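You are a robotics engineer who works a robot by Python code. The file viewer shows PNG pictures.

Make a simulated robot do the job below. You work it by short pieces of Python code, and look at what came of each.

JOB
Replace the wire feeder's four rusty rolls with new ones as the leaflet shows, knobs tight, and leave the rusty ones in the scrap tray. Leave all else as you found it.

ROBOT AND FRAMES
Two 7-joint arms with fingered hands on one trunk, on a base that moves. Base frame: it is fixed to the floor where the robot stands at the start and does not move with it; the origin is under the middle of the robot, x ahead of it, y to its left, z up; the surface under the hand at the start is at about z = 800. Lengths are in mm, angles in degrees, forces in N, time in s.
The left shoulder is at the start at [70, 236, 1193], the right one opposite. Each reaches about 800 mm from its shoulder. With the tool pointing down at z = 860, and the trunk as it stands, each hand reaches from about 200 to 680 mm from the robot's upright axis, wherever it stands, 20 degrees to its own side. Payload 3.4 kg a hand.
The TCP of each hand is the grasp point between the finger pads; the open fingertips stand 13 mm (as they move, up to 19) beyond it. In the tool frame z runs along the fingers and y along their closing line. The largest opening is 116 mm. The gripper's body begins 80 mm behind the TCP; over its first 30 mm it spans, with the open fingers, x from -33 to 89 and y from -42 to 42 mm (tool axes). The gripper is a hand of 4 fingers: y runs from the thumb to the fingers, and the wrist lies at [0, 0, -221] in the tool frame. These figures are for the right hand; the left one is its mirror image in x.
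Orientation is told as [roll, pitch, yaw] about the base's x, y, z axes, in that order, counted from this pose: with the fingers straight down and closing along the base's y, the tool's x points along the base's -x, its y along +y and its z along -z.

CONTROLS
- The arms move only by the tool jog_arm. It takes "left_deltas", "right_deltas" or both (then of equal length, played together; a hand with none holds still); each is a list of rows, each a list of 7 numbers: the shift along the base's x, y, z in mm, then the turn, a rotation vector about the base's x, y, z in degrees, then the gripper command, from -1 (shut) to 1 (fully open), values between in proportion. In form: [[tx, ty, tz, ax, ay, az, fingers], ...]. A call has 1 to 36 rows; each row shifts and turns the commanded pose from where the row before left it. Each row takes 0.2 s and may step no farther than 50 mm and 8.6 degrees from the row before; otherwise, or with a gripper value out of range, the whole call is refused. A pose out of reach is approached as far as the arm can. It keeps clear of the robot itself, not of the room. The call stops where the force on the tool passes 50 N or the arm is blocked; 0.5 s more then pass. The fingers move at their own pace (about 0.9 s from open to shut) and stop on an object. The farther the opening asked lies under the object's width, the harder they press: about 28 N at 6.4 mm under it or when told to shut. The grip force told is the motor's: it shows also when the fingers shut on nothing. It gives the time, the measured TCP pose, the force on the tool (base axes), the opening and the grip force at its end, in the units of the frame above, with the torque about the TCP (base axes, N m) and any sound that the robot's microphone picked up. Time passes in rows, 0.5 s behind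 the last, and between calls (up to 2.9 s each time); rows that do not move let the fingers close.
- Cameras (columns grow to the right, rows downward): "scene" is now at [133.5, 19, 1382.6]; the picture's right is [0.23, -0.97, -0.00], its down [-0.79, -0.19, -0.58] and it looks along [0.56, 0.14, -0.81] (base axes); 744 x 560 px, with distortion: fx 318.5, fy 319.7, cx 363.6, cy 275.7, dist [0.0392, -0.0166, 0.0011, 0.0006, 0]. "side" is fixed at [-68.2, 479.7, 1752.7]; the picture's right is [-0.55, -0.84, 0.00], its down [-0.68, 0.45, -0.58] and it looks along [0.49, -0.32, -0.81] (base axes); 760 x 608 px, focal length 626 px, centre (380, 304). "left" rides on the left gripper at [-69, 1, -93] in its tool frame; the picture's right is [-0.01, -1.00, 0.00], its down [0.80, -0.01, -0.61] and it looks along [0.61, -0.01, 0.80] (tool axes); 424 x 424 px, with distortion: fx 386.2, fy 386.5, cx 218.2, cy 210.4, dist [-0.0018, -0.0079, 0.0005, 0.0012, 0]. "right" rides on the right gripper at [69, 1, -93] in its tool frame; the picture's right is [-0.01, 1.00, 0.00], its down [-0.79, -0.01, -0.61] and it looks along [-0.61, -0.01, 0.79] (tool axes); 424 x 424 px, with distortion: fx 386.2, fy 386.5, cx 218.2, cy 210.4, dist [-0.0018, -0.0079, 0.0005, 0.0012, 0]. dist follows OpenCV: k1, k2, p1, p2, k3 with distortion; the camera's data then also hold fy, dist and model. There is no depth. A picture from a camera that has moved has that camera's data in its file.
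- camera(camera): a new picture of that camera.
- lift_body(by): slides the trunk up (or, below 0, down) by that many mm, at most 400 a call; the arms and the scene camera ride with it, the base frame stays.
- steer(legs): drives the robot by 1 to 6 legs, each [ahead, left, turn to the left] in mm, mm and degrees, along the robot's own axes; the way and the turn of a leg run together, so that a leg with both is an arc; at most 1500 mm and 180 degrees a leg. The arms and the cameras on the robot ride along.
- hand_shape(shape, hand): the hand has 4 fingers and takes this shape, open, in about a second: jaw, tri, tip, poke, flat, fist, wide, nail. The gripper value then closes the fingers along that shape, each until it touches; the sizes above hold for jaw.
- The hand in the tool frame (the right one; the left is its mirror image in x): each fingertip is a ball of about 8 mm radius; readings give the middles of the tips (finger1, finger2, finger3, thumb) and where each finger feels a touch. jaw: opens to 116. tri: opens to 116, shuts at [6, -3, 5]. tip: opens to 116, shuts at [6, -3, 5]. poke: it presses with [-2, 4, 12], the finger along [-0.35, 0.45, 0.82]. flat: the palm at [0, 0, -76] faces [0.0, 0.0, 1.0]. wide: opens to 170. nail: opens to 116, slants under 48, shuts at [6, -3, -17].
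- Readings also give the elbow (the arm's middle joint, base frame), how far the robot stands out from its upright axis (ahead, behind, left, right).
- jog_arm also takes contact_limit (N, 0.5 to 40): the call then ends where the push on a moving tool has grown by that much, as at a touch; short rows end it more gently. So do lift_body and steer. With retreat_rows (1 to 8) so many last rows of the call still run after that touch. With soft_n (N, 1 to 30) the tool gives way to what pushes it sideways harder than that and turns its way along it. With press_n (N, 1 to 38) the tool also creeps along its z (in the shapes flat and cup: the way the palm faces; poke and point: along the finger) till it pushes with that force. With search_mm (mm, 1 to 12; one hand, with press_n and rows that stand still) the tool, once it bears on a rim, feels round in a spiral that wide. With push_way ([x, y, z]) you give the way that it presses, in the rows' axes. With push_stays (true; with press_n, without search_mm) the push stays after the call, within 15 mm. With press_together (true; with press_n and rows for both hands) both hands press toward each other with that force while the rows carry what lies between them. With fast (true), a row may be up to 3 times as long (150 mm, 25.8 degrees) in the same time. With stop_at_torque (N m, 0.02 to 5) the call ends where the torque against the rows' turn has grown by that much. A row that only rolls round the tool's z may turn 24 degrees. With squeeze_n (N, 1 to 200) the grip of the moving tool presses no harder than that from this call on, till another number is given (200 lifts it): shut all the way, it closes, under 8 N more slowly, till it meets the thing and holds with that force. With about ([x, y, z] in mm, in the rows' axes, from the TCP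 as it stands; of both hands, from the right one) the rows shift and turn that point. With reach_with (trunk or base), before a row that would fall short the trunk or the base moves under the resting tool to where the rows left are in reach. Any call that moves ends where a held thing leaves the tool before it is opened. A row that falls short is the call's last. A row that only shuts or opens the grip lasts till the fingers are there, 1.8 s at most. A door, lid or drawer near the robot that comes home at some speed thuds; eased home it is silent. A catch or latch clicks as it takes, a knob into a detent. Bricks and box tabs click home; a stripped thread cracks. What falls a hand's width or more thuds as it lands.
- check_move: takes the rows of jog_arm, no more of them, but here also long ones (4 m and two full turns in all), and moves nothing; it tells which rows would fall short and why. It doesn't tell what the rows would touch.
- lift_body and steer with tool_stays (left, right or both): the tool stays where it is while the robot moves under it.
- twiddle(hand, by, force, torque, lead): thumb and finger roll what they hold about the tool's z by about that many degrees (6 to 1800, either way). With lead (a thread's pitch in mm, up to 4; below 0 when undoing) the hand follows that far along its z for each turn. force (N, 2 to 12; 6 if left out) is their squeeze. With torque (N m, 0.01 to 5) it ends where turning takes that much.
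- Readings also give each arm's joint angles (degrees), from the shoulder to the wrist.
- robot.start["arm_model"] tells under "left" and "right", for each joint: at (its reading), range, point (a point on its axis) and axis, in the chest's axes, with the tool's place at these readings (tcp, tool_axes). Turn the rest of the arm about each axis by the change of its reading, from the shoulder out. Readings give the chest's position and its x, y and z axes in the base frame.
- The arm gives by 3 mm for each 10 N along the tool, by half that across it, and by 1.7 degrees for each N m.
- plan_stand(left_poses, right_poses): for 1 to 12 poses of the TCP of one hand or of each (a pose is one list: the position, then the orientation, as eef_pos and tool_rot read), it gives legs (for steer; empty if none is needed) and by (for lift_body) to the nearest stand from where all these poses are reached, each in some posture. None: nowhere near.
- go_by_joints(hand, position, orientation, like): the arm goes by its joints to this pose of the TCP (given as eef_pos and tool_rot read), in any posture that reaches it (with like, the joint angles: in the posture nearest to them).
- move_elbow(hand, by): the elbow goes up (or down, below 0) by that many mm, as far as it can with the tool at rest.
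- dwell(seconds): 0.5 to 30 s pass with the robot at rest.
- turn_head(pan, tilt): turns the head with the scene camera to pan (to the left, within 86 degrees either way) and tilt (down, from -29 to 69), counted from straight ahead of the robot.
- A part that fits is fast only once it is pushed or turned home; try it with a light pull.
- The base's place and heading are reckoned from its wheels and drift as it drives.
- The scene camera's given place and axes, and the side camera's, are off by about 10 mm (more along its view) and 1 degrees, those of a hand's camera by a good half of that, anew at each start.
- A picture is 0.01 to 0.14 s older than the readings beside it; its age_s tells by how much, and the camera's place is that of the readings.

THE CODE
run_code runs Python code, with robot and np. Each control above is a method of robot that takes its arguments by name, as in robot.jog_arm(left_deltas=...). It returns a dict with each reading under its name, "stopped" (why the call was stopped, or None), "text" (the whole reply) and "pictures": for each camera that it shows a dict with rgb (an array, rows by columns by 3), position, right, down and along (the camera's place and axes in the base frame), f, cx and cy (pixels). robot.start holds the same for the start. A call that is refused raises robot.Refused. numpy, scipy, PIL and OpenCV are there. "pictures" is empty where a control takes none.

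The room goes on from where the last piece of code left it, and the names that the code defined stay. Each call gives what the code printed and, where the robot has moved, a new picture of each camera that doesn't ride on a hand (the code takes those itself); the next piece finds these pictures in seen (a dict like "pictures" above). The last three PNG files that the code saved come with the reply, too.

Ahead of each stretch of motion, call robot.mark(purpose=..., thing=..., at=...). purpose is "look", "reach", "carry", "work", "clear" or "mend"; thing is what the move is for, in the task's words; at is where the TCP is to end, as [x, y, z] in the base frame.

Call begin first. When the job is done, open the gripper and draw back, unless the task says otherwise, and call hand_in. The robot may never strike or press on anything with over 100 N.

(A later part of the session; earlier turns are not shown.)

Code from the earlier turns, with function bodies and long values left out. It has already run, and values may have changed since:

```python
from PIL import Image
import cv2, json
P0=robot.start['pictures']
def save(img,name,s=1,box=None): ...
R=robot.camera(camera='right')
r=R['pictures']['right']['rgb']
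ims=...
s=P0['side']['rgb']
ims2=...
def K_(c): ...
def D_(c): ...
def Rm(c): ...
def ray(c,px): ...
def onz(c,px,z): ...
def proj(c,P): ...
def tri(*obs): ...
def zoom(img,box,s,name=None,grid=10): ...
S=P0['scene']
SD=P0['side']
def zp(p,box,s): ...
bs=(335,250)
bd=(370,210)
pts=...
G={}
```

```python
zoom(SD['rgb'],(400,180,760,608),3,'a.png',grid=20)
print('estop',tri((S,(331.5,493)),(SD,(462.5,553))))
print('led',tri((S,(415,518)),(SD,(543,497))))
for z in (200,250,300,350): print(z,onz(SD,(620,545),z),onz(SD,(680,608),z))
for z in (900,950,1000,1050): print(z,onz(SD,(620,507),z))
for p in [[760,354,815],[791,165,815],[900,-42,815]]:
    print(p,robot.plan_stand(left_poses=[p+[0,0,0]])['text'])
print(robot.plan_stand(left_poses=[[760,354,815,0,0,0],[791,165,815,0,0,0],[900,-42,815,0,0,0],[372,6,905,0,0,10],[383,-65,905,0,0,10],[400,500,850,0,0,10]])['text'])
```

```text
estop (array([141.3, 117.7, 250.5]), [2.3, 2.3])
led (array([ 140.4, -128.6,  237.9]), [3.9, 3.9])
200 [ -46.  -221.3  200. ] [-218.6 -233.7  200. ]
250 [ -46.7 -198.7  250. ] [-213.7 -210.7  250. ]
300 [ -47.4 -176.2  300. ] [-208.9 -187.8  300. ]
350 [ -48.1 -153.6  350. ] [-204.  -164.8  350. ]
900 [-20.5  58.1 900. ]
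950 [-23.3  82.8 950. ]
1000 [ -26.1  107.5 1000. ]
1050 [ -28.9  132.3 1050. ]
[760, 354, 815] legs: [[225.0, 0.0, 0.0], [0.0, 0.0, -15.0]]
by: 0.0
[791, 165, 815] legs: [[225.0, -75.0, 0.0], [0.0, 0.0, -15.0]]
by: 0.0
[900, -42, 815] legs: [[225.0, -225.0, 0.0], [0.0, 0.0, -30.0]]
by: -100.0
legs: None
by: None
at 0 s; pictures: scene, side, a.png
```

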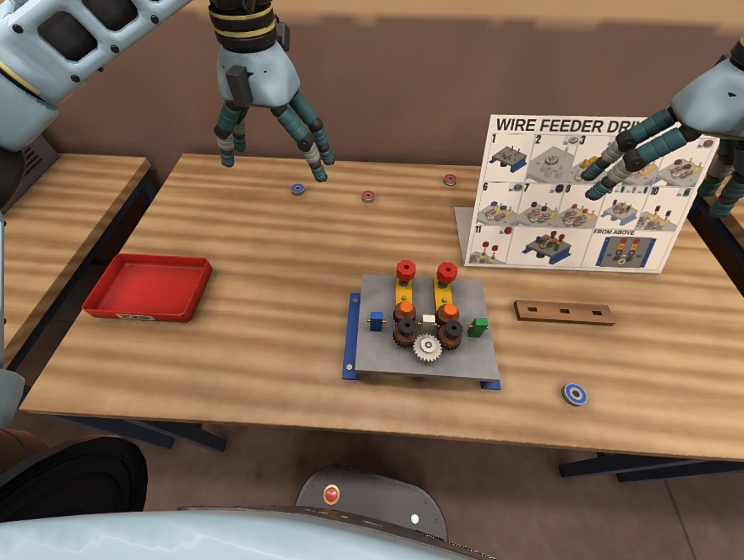

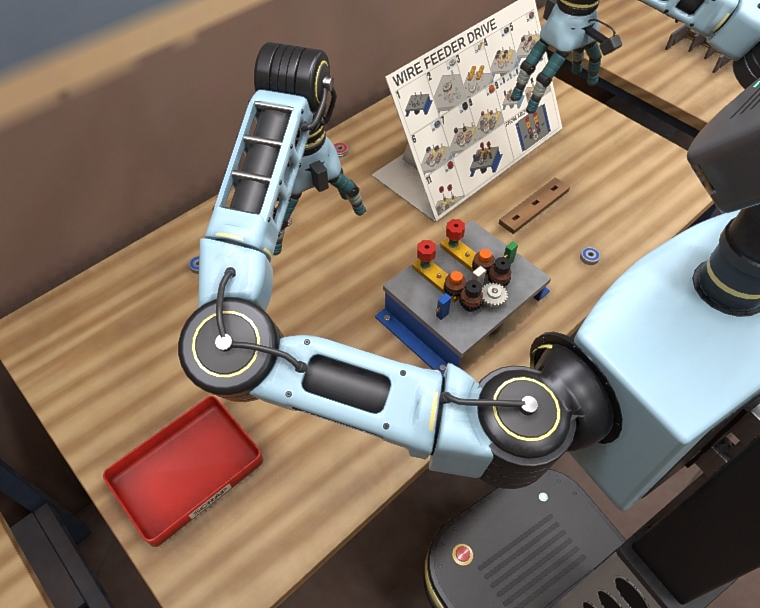

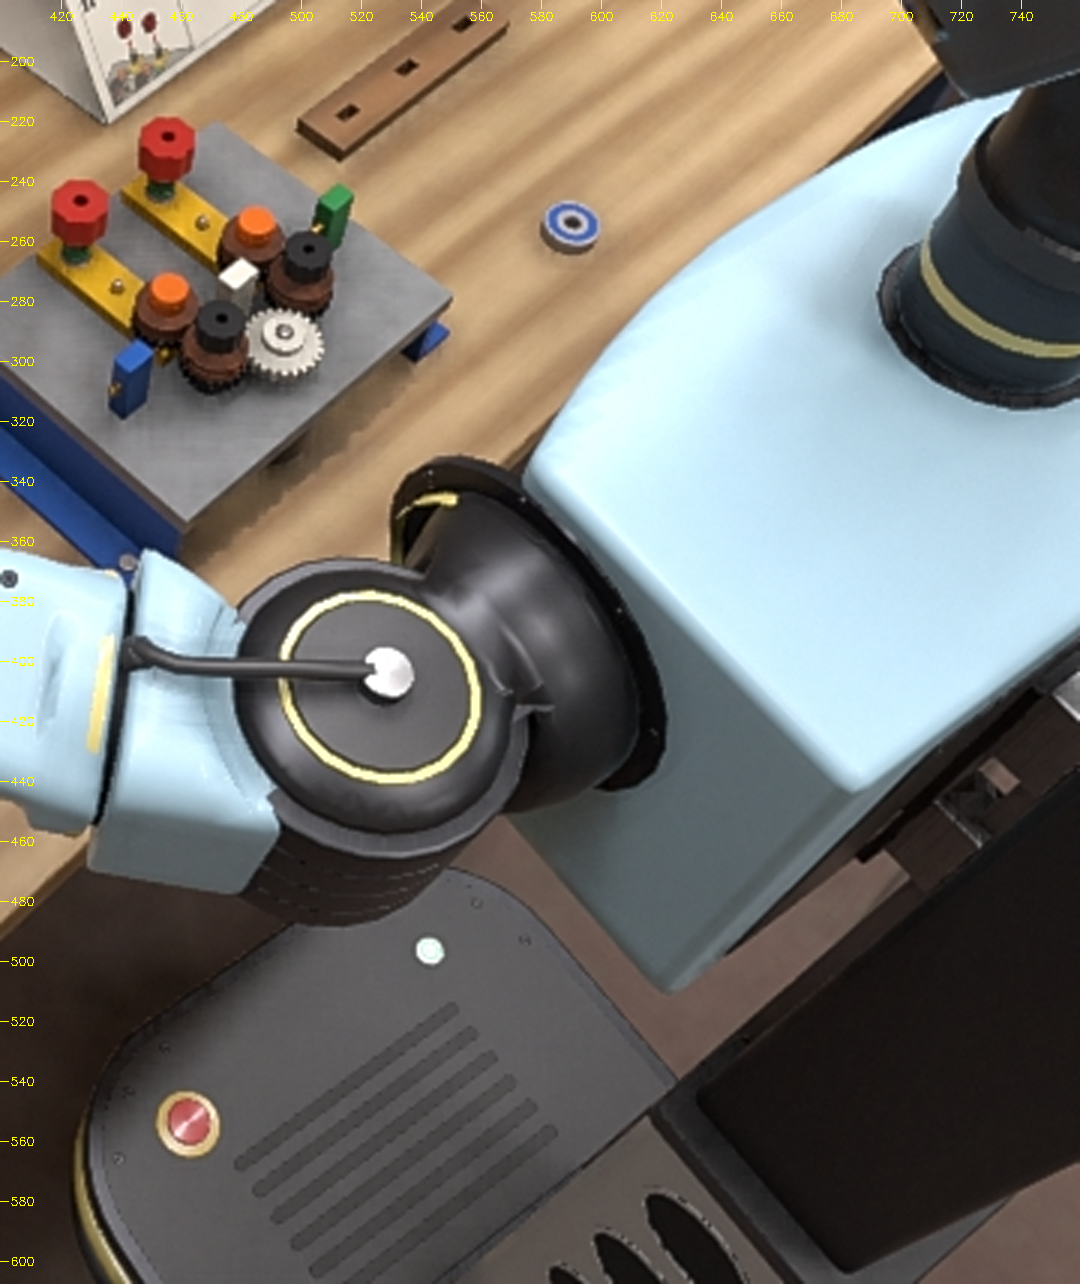

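```python
robot.mark(purpose='reach',thing='left orange cap',at=[408,13,915])
r=robot.hand_shape(shape='tip',hand='left')
print(r['text'])
L1=robot.camera(camera='left')['pictures']['left']
save(L1['rgb'],'a.png',2)
s1=robot.camera(camera='scene')['pictures']['scene']
zoom(s1['rgb'],(180,40,360,200),5,'b.png');
for p in [(200,448),(225,445),(560,470),(620,485)]: print(onz(S,p,0))
```

```text
clock: 0.9
left_eef_pos: [485.4, 231.0, 1110.8]
left_tool_rot: [0.0, 0.1, 0.0]
left_force: [-1.5, -0.2, 0.3]
left_torque: [-0.01, -0.02, -0.03]
left_opening: 116.0
left_gripper_force: 0.1
left_shape: tip
left_fingertips: [[-19.0, 66.4, 5.0], [19.0, 65.2, 5.5], [18.9, -65.4, 4.9], [-18.9, -66.4, 6.0]]
left_joint angles: [95.6, 48.0, -72.7, 94.2, -84.4, 111.0, -42.1]
left_elbow: [271.2, 419.3, 1222.0]
right_eef_pos: [516.0, -242.1, 1120.5]
right_tool_rot: [0.1, 0.1, 0.0]
right_force: [-0.4, 0.5, 0.8]
right_torque: [0.0, -0.03, -0.03]
right_opening: 116.0
right_gripper_force: 0.1
right_shape: jaw
right_fingertips: [[18.9, 65.7, 4.6], [-18.6, 65.7, 4.6], [-18.4, -66.0, 5.4], [19.6, -66.5, 4.9]]
right_joint angles: [101.1, 44.7, -79.0, 84.2, -83.7, 109.4, 131.3]
right_elbow: [280.6, -409.4, 1242.0]
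trunk travel left (down, up): [-700.0, 240.0]
robot x, y, heading: [0.1, 0.2, 0.0]
stands out: [581.0, 263.0, 493.0, 478.0]
chest position: [4.1, 0.6, 1193.5]
chest axes: [[1.0, 0.0, -0.0031], [0.0, 1.0, 0.0], [0.0031, 0.0, 1.0]]
head pan, tilt: [13.4, 54.4]
[166.3 668.6   0. ]
[196.5 581.2   0. ]
[ 411.2 -653.     0. ]
[ 414.4 -854.2    0. ]
at 1 s; pictures: scene, side, a.png, b.png
```

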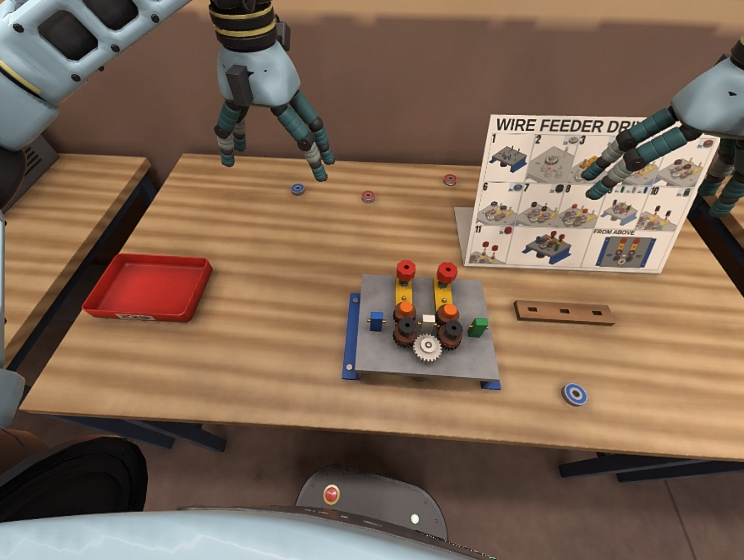

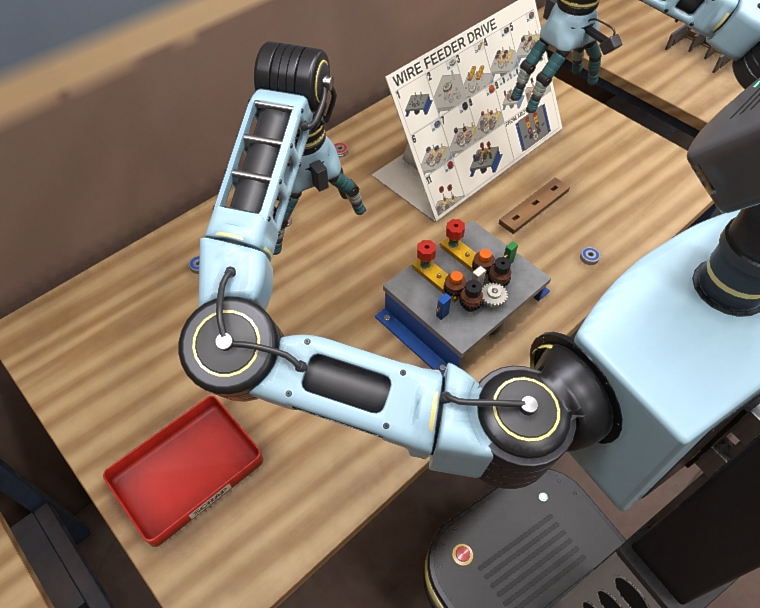

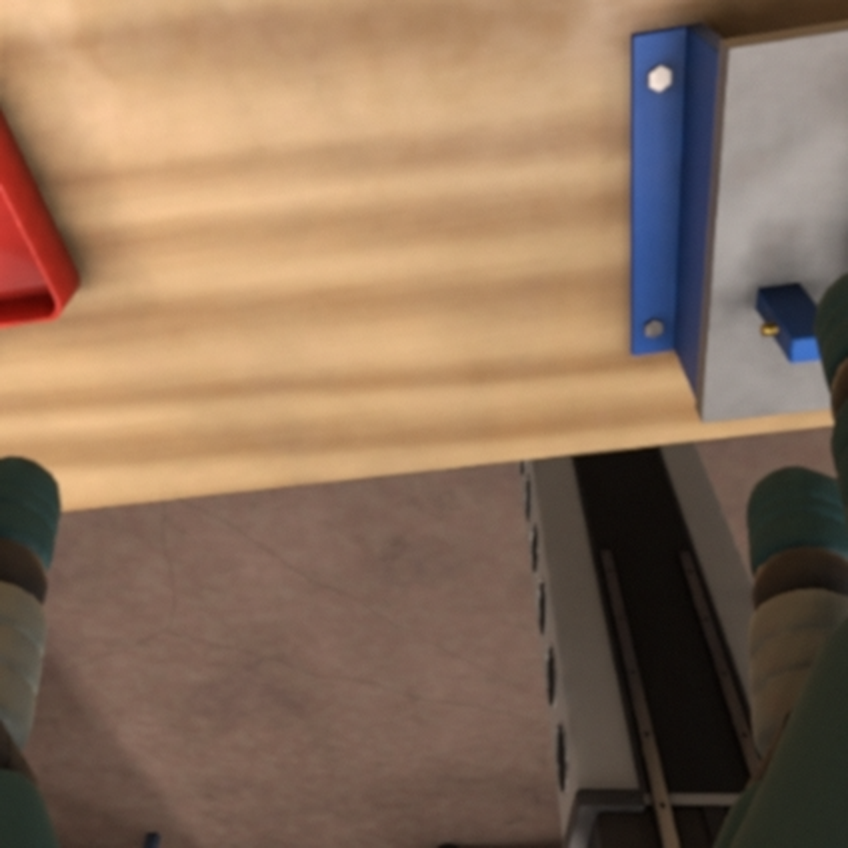

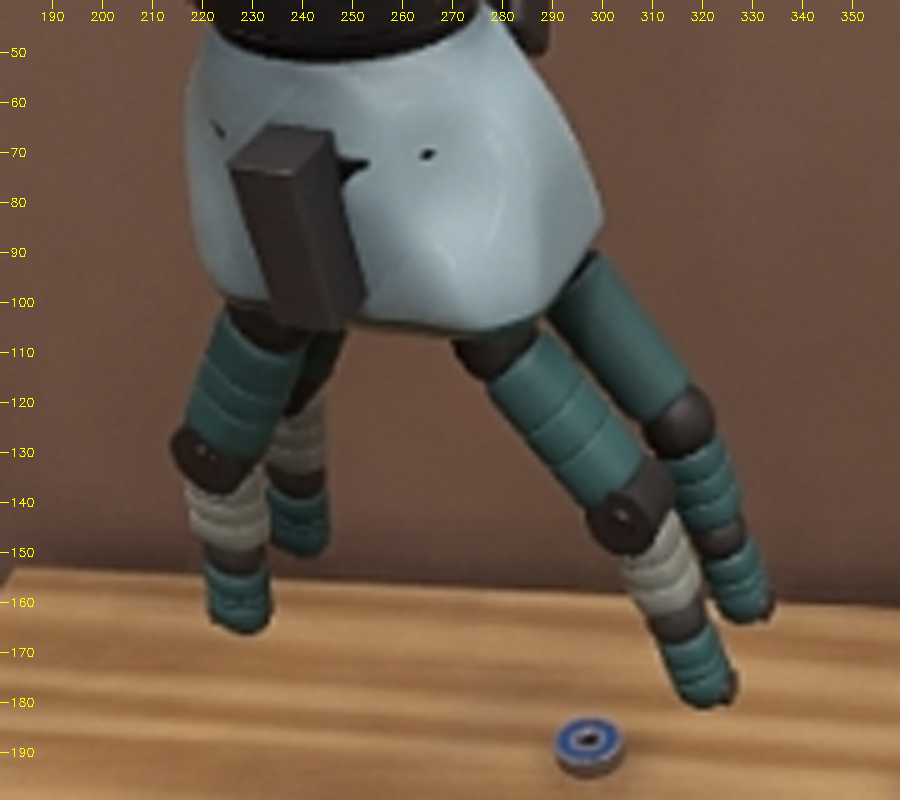

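```python
from scipy.spatial.transform import Rotation as Rot
R0=np.diag([-1.,1,-1])
def RT(rpy): return Rot.from_euler('xyz',rpy,degrees=True).as_matrix()@R0
ST={'r':r}
GR={'left':1.0,'right':1.0}
def gv(op): return float(np.clip(op/58-1,-1,1))
def pos(h): return np.array(ST['r'][h+'_eef_pos'],float)
def rot(h): return np.array(ST['r'][h+'_tool_rot'],float)
def show(r,h):
    print('t',r['clock'],'stop',r['stopped'],'|',h,'pos',r[h+'_eef_pos'],'rot',r[h+'_tool_rot'],'F',r[h+'_force'],'T',r[h+'_torque'],'open',r[h+'_opening'],'grip',r[h+'_gripper_force'])
    print('   tips',r[h+'_fingertips'],'J',r[h+'_joint angles'])
    known=('clock','left_','right_','trunk travel','robot x','stands out','chest ','head pan')
    for l in r['text'].split('\n'):
        if not l.startswith(known) or 'touch' in l: print('   >',l)
def path_rows(h,wps,rpy=None,g=None,step=35.,astep=7.,gspan=(0,1),rspan=(0,1),smooth=25.,nmin=1):
    # rows along the polyline from the measured pose through wps, corners rounded, eased at both ends
    p0=pos(h); P=np.vstack([p0]+[np.array(w,float) for w in wps])
    dense=[P[0]]
    for i in range(1,len(P)):
        a=P[i-1];b=P[i]
        if i<len(P)-1:
            c=P[i+1];l1=np.linalg.norm(b-a);l2=np.linalg.norm(c-b)
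            d1=min(smooth,l1/2);d2=min(smooth,l2/2)
            q0=b+(a-b)*d1/max(l1,1e-6);q2=b+(c-b)*d2/max(l2,1e-6)
            for t in np.linspace(0,1,9): dense.append((1-t)**2*q0+2*t*(1-t)*b+t*t*q2)
        else: dense.append(b)
    dense=np.array(dense); s=np.r_[0,np.cumsum(np.linalg.norm(np.diff(dense,axis=0),axis=1))]
    rv=np.zeros(3) if rpy is None else Rot.from_matrix(RT(rpy)@RT(rot(h)).T).as_rotvec(degrees=True)
    ang=np.linalg.norm(rv)/(rspan[1]-rspan[0])
    n=max(nmin,int(np.ceil(max(s[-1]/step,ang/astep)*1.15)))
    n=min(n,36)
    t=np.linspace(0,1,n+1); e=0.6*t+0.4*(3*t*t-2*t**3)
    Q=np.array([np.interp(e*s[-1],s,dense[:,k]) for k in range(3)]).T
    er=np.clip((e-rspan[0])/(rspan[1]-rspan[0]),0,1)
    eg=np.clip((e-gspan[0])/(gspan[1]-gspan[0]),0,1)
    g0=GR[h]; g1=g0 if g is None else g
    return [[*map(float,Q[i+1]-Q[i]),*map(float,rv*(er[i+1]-er[i])),float(g0+(g1-g0)*eg[i+1])] for i in range(n)]
def jog(h,rows,quiet=False,**kw):
    r=robot.jog_arm(**{h+'_deltas':rows},**kw); ST['r']=r; GR[h]=rows[-1][6]
    if not quiet: show(r,h)
    return r
def go(h,wps,rpy=None,g=None,kw={},quiet=False,**k):
    return jog(h,path_rows(h,wps,rpy,g,**k),quiet=quiet,**kw)
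VIEWS={}
def pic(cam,name):
    r=robot.camera(camera=cam); c=dict(r['pictures'][cam])
    for h in ('left','right'):
        c[h+'_pos']=pos(h); c[h+'_rot']=rot(h); c[h+'_tips']=np.array(ST['r'][h+'_fingertips'])
    c['cam']=cam; VIEWS[name]=c; return c
for nm,c,cam in [('S0',S,'scene'),('D0',SD,'side'),('L0',P0['left'],'left'),('R0',P0['right'],'right')]:
    c=dict(c)
    for h in ('left','right'):
        c[h+'_pos']=np.array(robot.start[h+'_eef_pos']); c[h+'_rot']=np.array(robot.start[h+'_tool_rot']); c[h+'_tips']=np.array(robot.start[h+'_fingertips'])
    c['cam']=cam; VIEWS[nm]=c
rows=path_rows('left',[[404,10,1005]],[0,0,9.3],gv(40))
print(robot.check_move(left_deltas=rows)['text'])
r=jog('left',rows)
c=pic('left','L1'); save(c['rgb'],'a.png',3)
pic('scene','S1');pic('side','D1');
```

```text
every row is in reach
left fingertips at the last pose, as now bent (base frame): [[411.0, 78.0, 1000.0], [373.0, 72.0, 1000.0], [395.0, -59.0, 1000.0], [432.0, -52.0, 1000.0]]
t 4.0 stop None | left pos [403.2, 9.1, 1003.8] rot [-0.2, -0.1, 9.1] F [0.3, 0.7, 0.1] T [0.02, 0.02, 0.02] open 39.5 grip 0.0
   tips [[-18.4, 27.5, 5.1], [18.8, 26.6, 4.9], [19.2, -27.6, 4.7], [-19.5, -28.0, 5.2]] J [92.2, 21.0, -86.8, 104.3, -87.3, 93.1, 2.5]
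   > left joints allow a turn about the tool's z of: [170.0, -170.0]
at 4 s; pictures: scene, side, a.png
```

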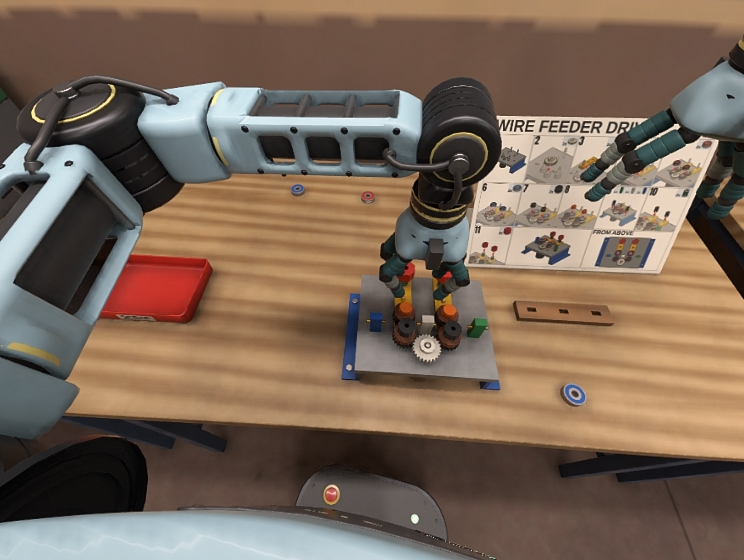

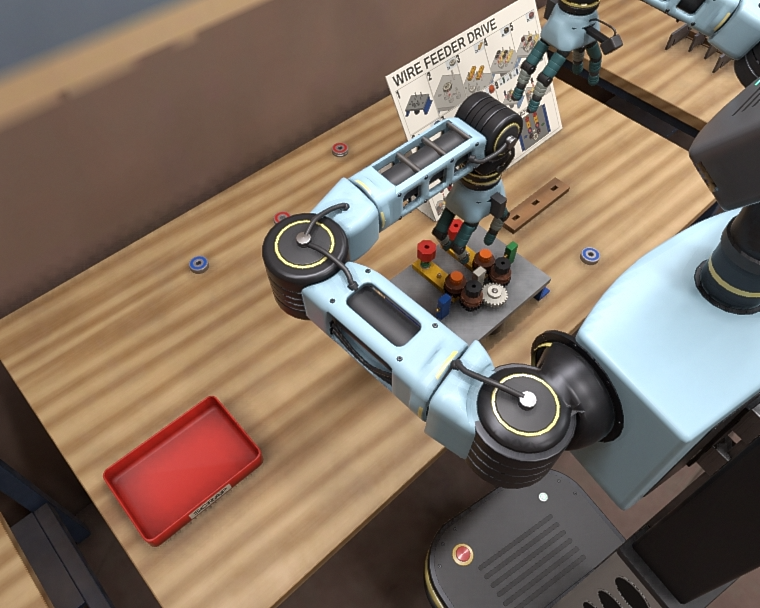

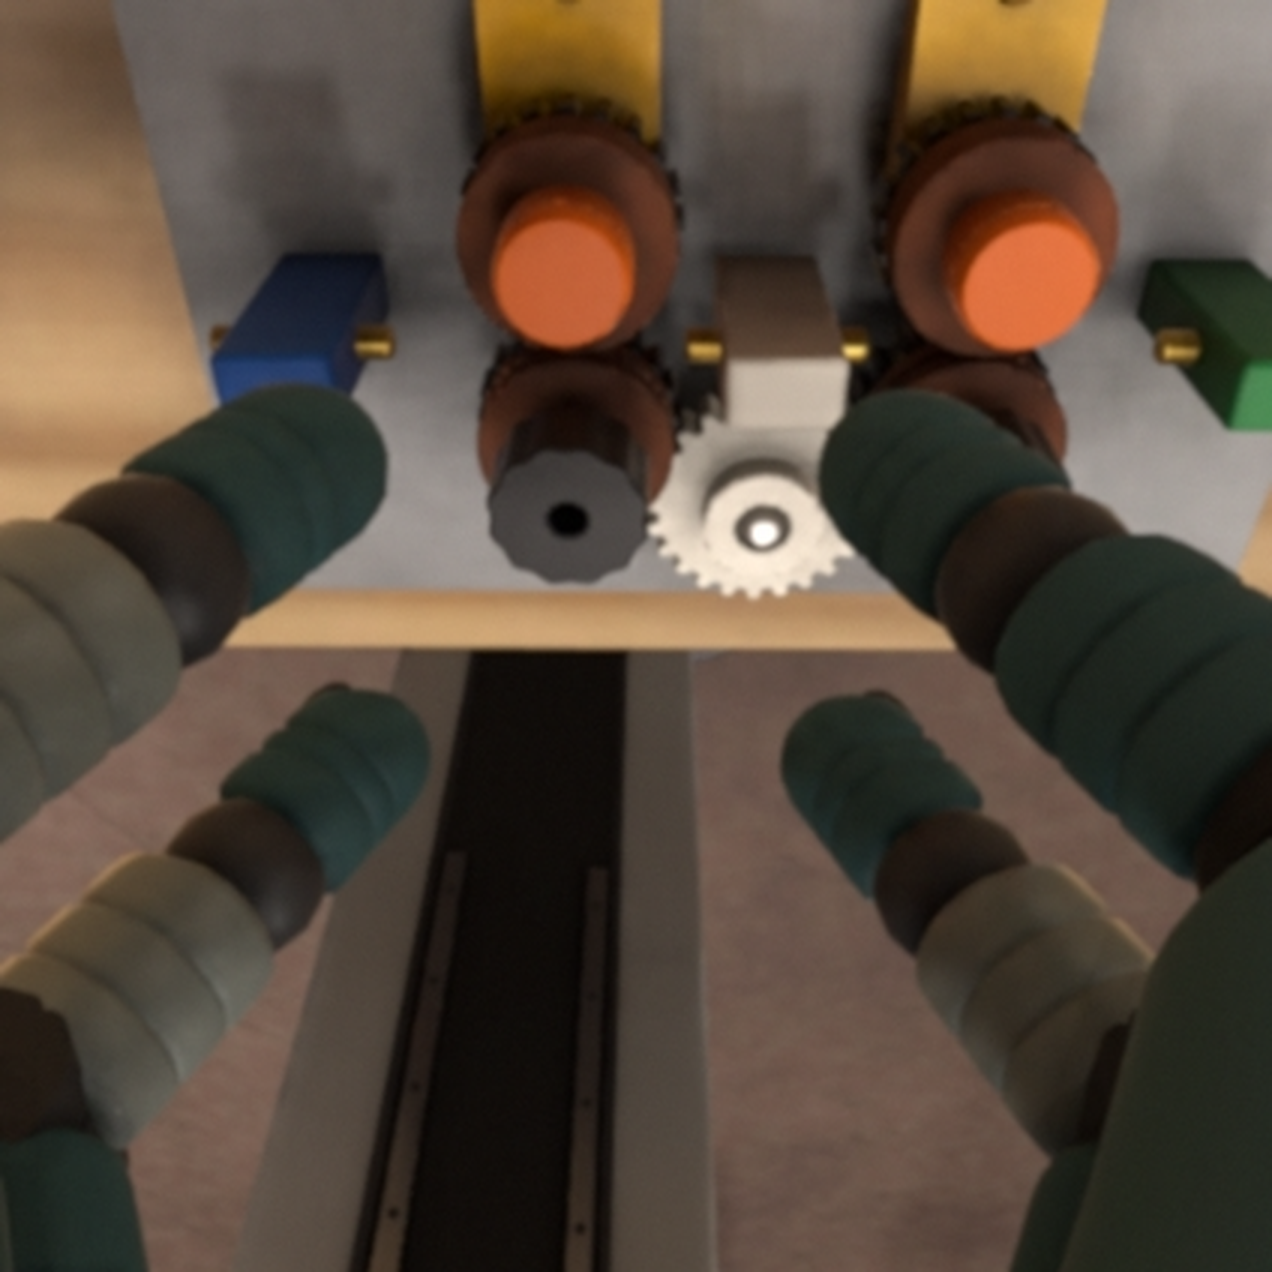

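```python
def tips_w(c,h): return c[h+'_pos']+c[h+'_tips']@RT(c[h+'_rot']).T
def ball(c,P,r=8.):
    d=P-c['position'];L=np.linalg.norm(d);d/=L
    a=np.cross(d,[0.3,0.2,1]);a/=np.linalg.norm(a);b=np.cross(d,a)
    t=np.linspace(0,2*np.pi,40)[:,None]
    return proj(c,P-d*r*r/L+r*np.sqrt(1-(r/L)**2)*(a*np.cos(t)+b*np.sin(t)))
def circ(c,P,r,n=48):
    t=np.linspace(0,2*np.pi,n); return proj(c,np.array(P)+r*np.c_[np.cos(t),np.sin(t),0*t])
def draw(im,q,box,s,col=(0,255,0)):
    q=((np.array(q)-np.array(box[:2])+.5)*s-.5)
    cv2.polylines(im,[np.round(q*16).astype(np.int32)],False,col,1,cv2.LINE_AA,4)
def bright(img,g=0.6): return (255*(img/255.)**g).astype(np.uint8)
c=VIEWS['L1'];box=(0,0,424,330)
im=zoom(bright(c['rgb']),box,4,grid=20)
for P in tips_w(c,'left'): draw(im,ball(c,P),box,4)
for k,r_ in [('orL',11),('orR',11),('bkL',13),('gear',3)]: draw(im,circ(c,G[k],r_),box,4,(0,255,255))
Image.fromarray(im).save('a.png')
ims=[]
for nm,h,box in [('S0','left',(205,110,345,200)),('S0','right',(570,140,744,230)),('D0','left',(260,180,400,270)),('D0','right',(490,40,630,130)),('S1','left',(360,230,500,320)),('D1','left',(410,190,550,280))]:
    c=VIEWS[nm];box=(box[0],box[1],box[0]+174,box[1]+90)
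    im=zoom(bright(c['rgb']),box,5)
    for P in tips_w(c,h): draw(im,ball(c,P),box,5)
    ims.append(im)
Image.fromarray(np.vstack([np.hstack(ims[i:i+2]) for i in (0,2,4)])).save('b.png')
for k in VIEWS: print(k,VIEWS[k]['position'],np.round(VIEWS[k]['along'],4).tolist())
```

```text
S0 [ 133.5   19.  1382.6] [0.5637, 0.1353, -0.8148]
D0 [ -68.2  479.7 1752.7] [0.4867, -0.3196, -0.813]
L0 [ 554.7  233.4 1203.6] [-0.6075, -0.0067, -0.7943]
R0 [ 445.5 -241.2 1214.4] [0.6048, -0.0061, -0.7963]
L1 [ 470.6   19.9 1095.7] [-0.5972, -0.1055, -0.7951]
S1 [ 133.6   18.  1384.6] [0.5637, 0.1359, -0.8147]
D1 [ -68.2  479.7 1752.7] [0.4867, -0.3196, -0.813]
at 4 s; pictures: a.png, b.png
```

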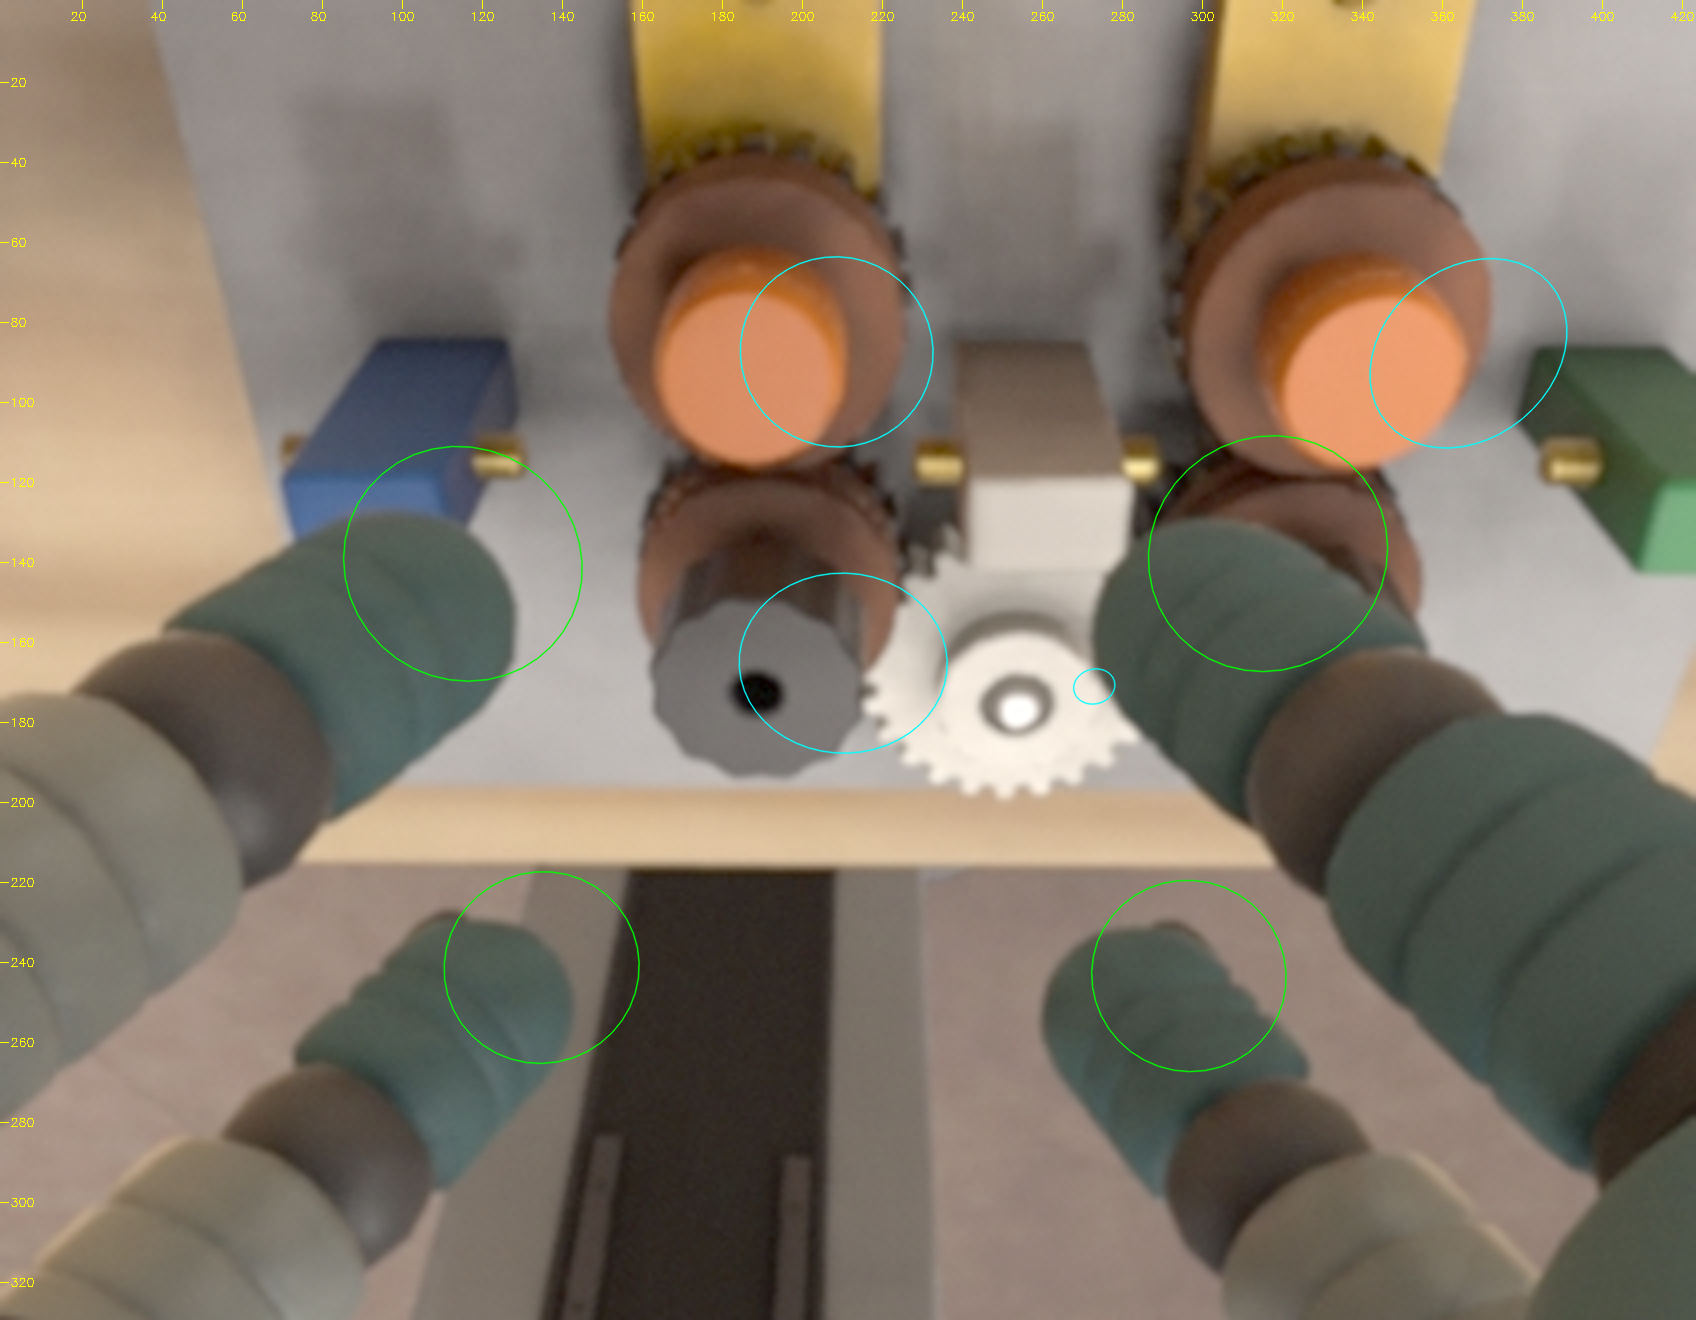

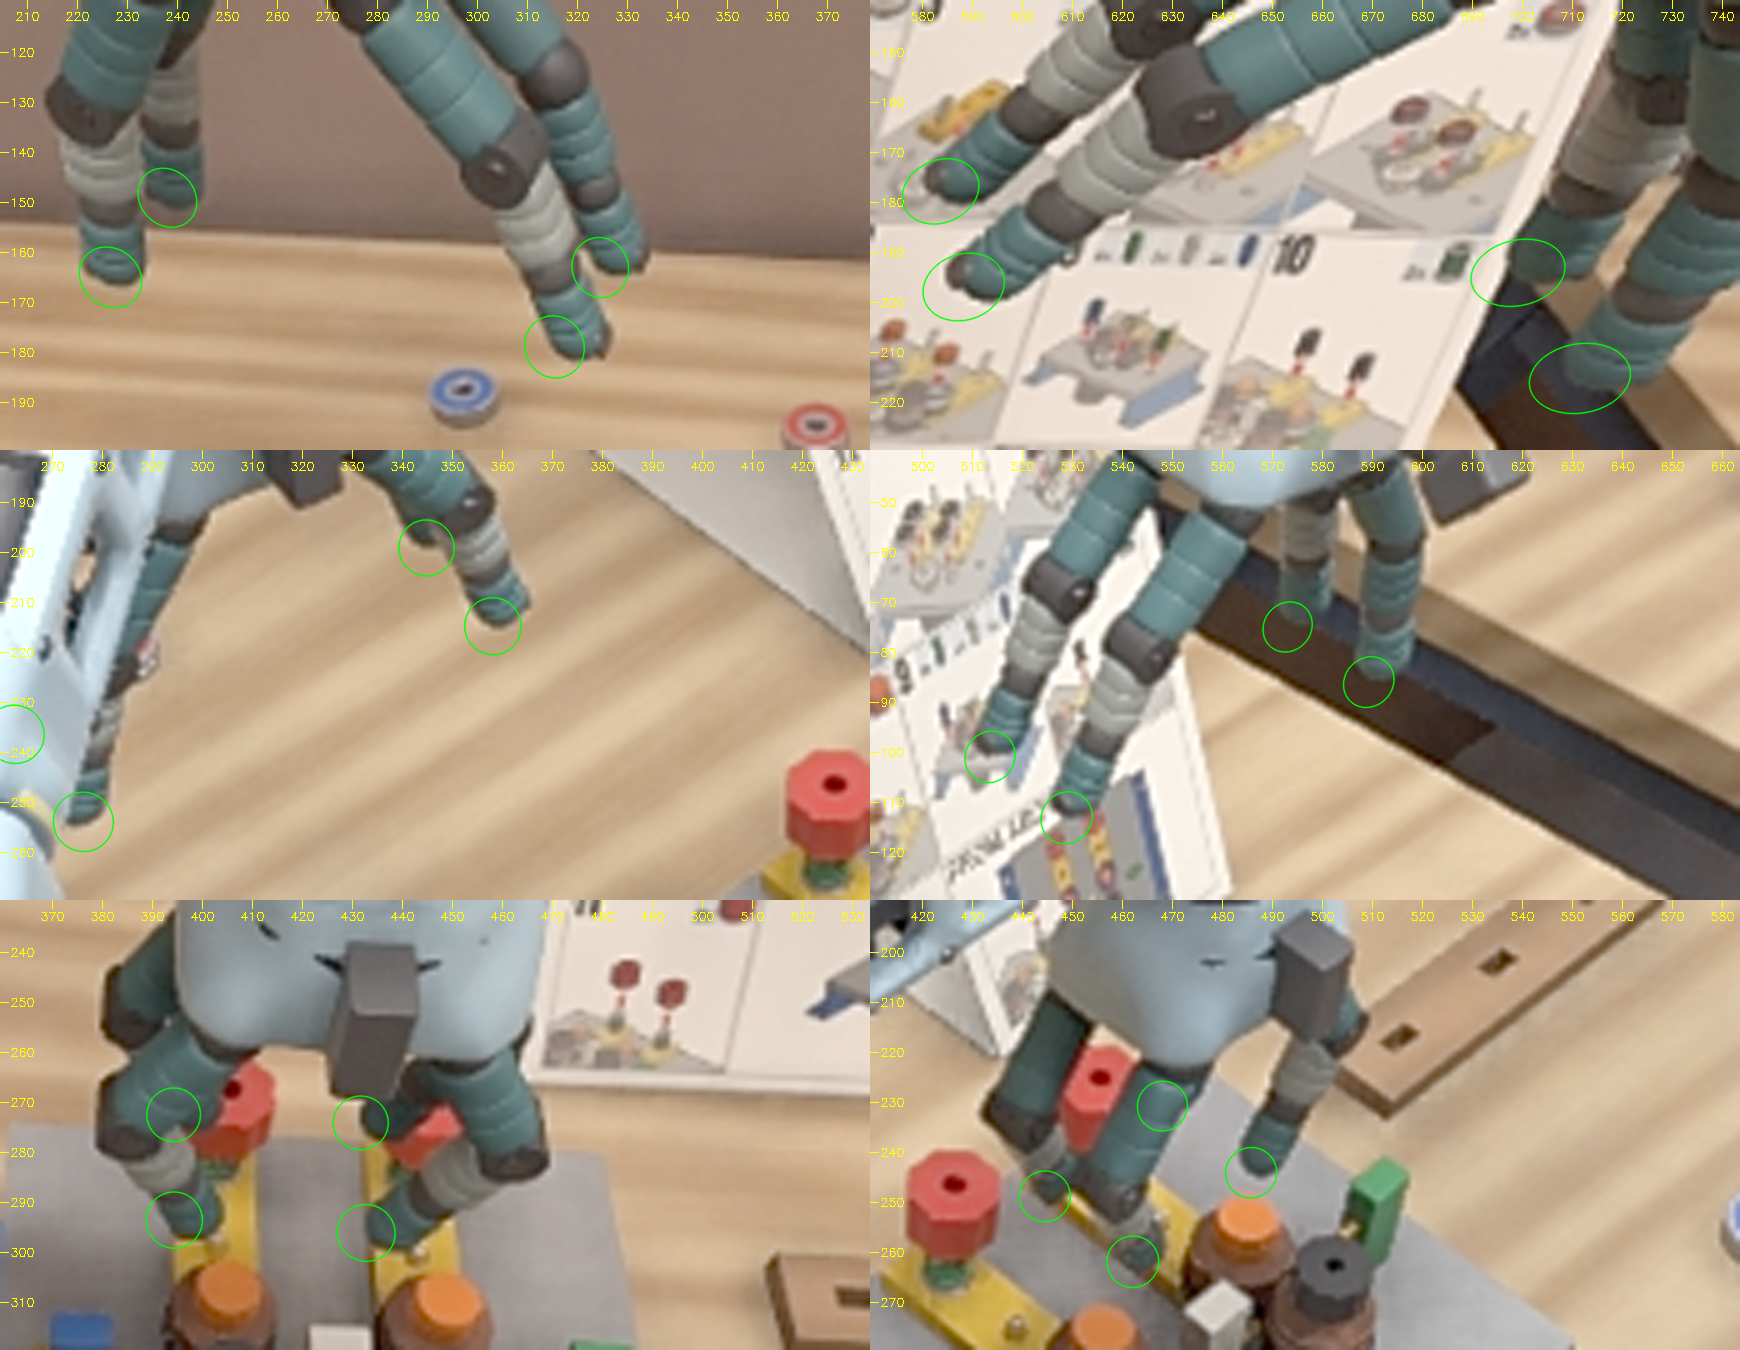

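```python
a=zoom(bright(VIEWS['L0']['rgb'],0.8),(300,0,424,220),6)
b=zoom(bright(VIEWS['R0']['rgb'],0.8),(60,0,424,220),3); b=np.vstack([b,np.zeros((a.shape[0]-b.shape[0],b.shape[1],3),np.uint8)])
Image.fromarray(np.hstack([a,b])).save('a.png')
a=zoom(VIEWS['S0']['rgb'],(505,260,680,335),8); b=zoom(VIEWS['D0']['rgb'],(490,120,665,240),8)
Image.fromarray(np.vstack([a,b])).save('b.png')
ims=[]
for nm,(x,y) in [('S1',(297,189)),('S1',(368,197)),('S0',(450,180)),('S0',(574,394)),('D1',(198,264)),('D1',(282,218)),('D1',(340,149)),('D1',(590,256))]:
    ims.append(zoom(VIEWS[nm]['rgb'],(x-16,y-16,x+16,y+16),12,grid=5))
Image.fromarray(np.vstack([np.hstack(ims[:4]),np.hstack(ims[4:])])).save('c.png')
```

```text
at 4 s; pictures: a.png, b.png, c.png
```

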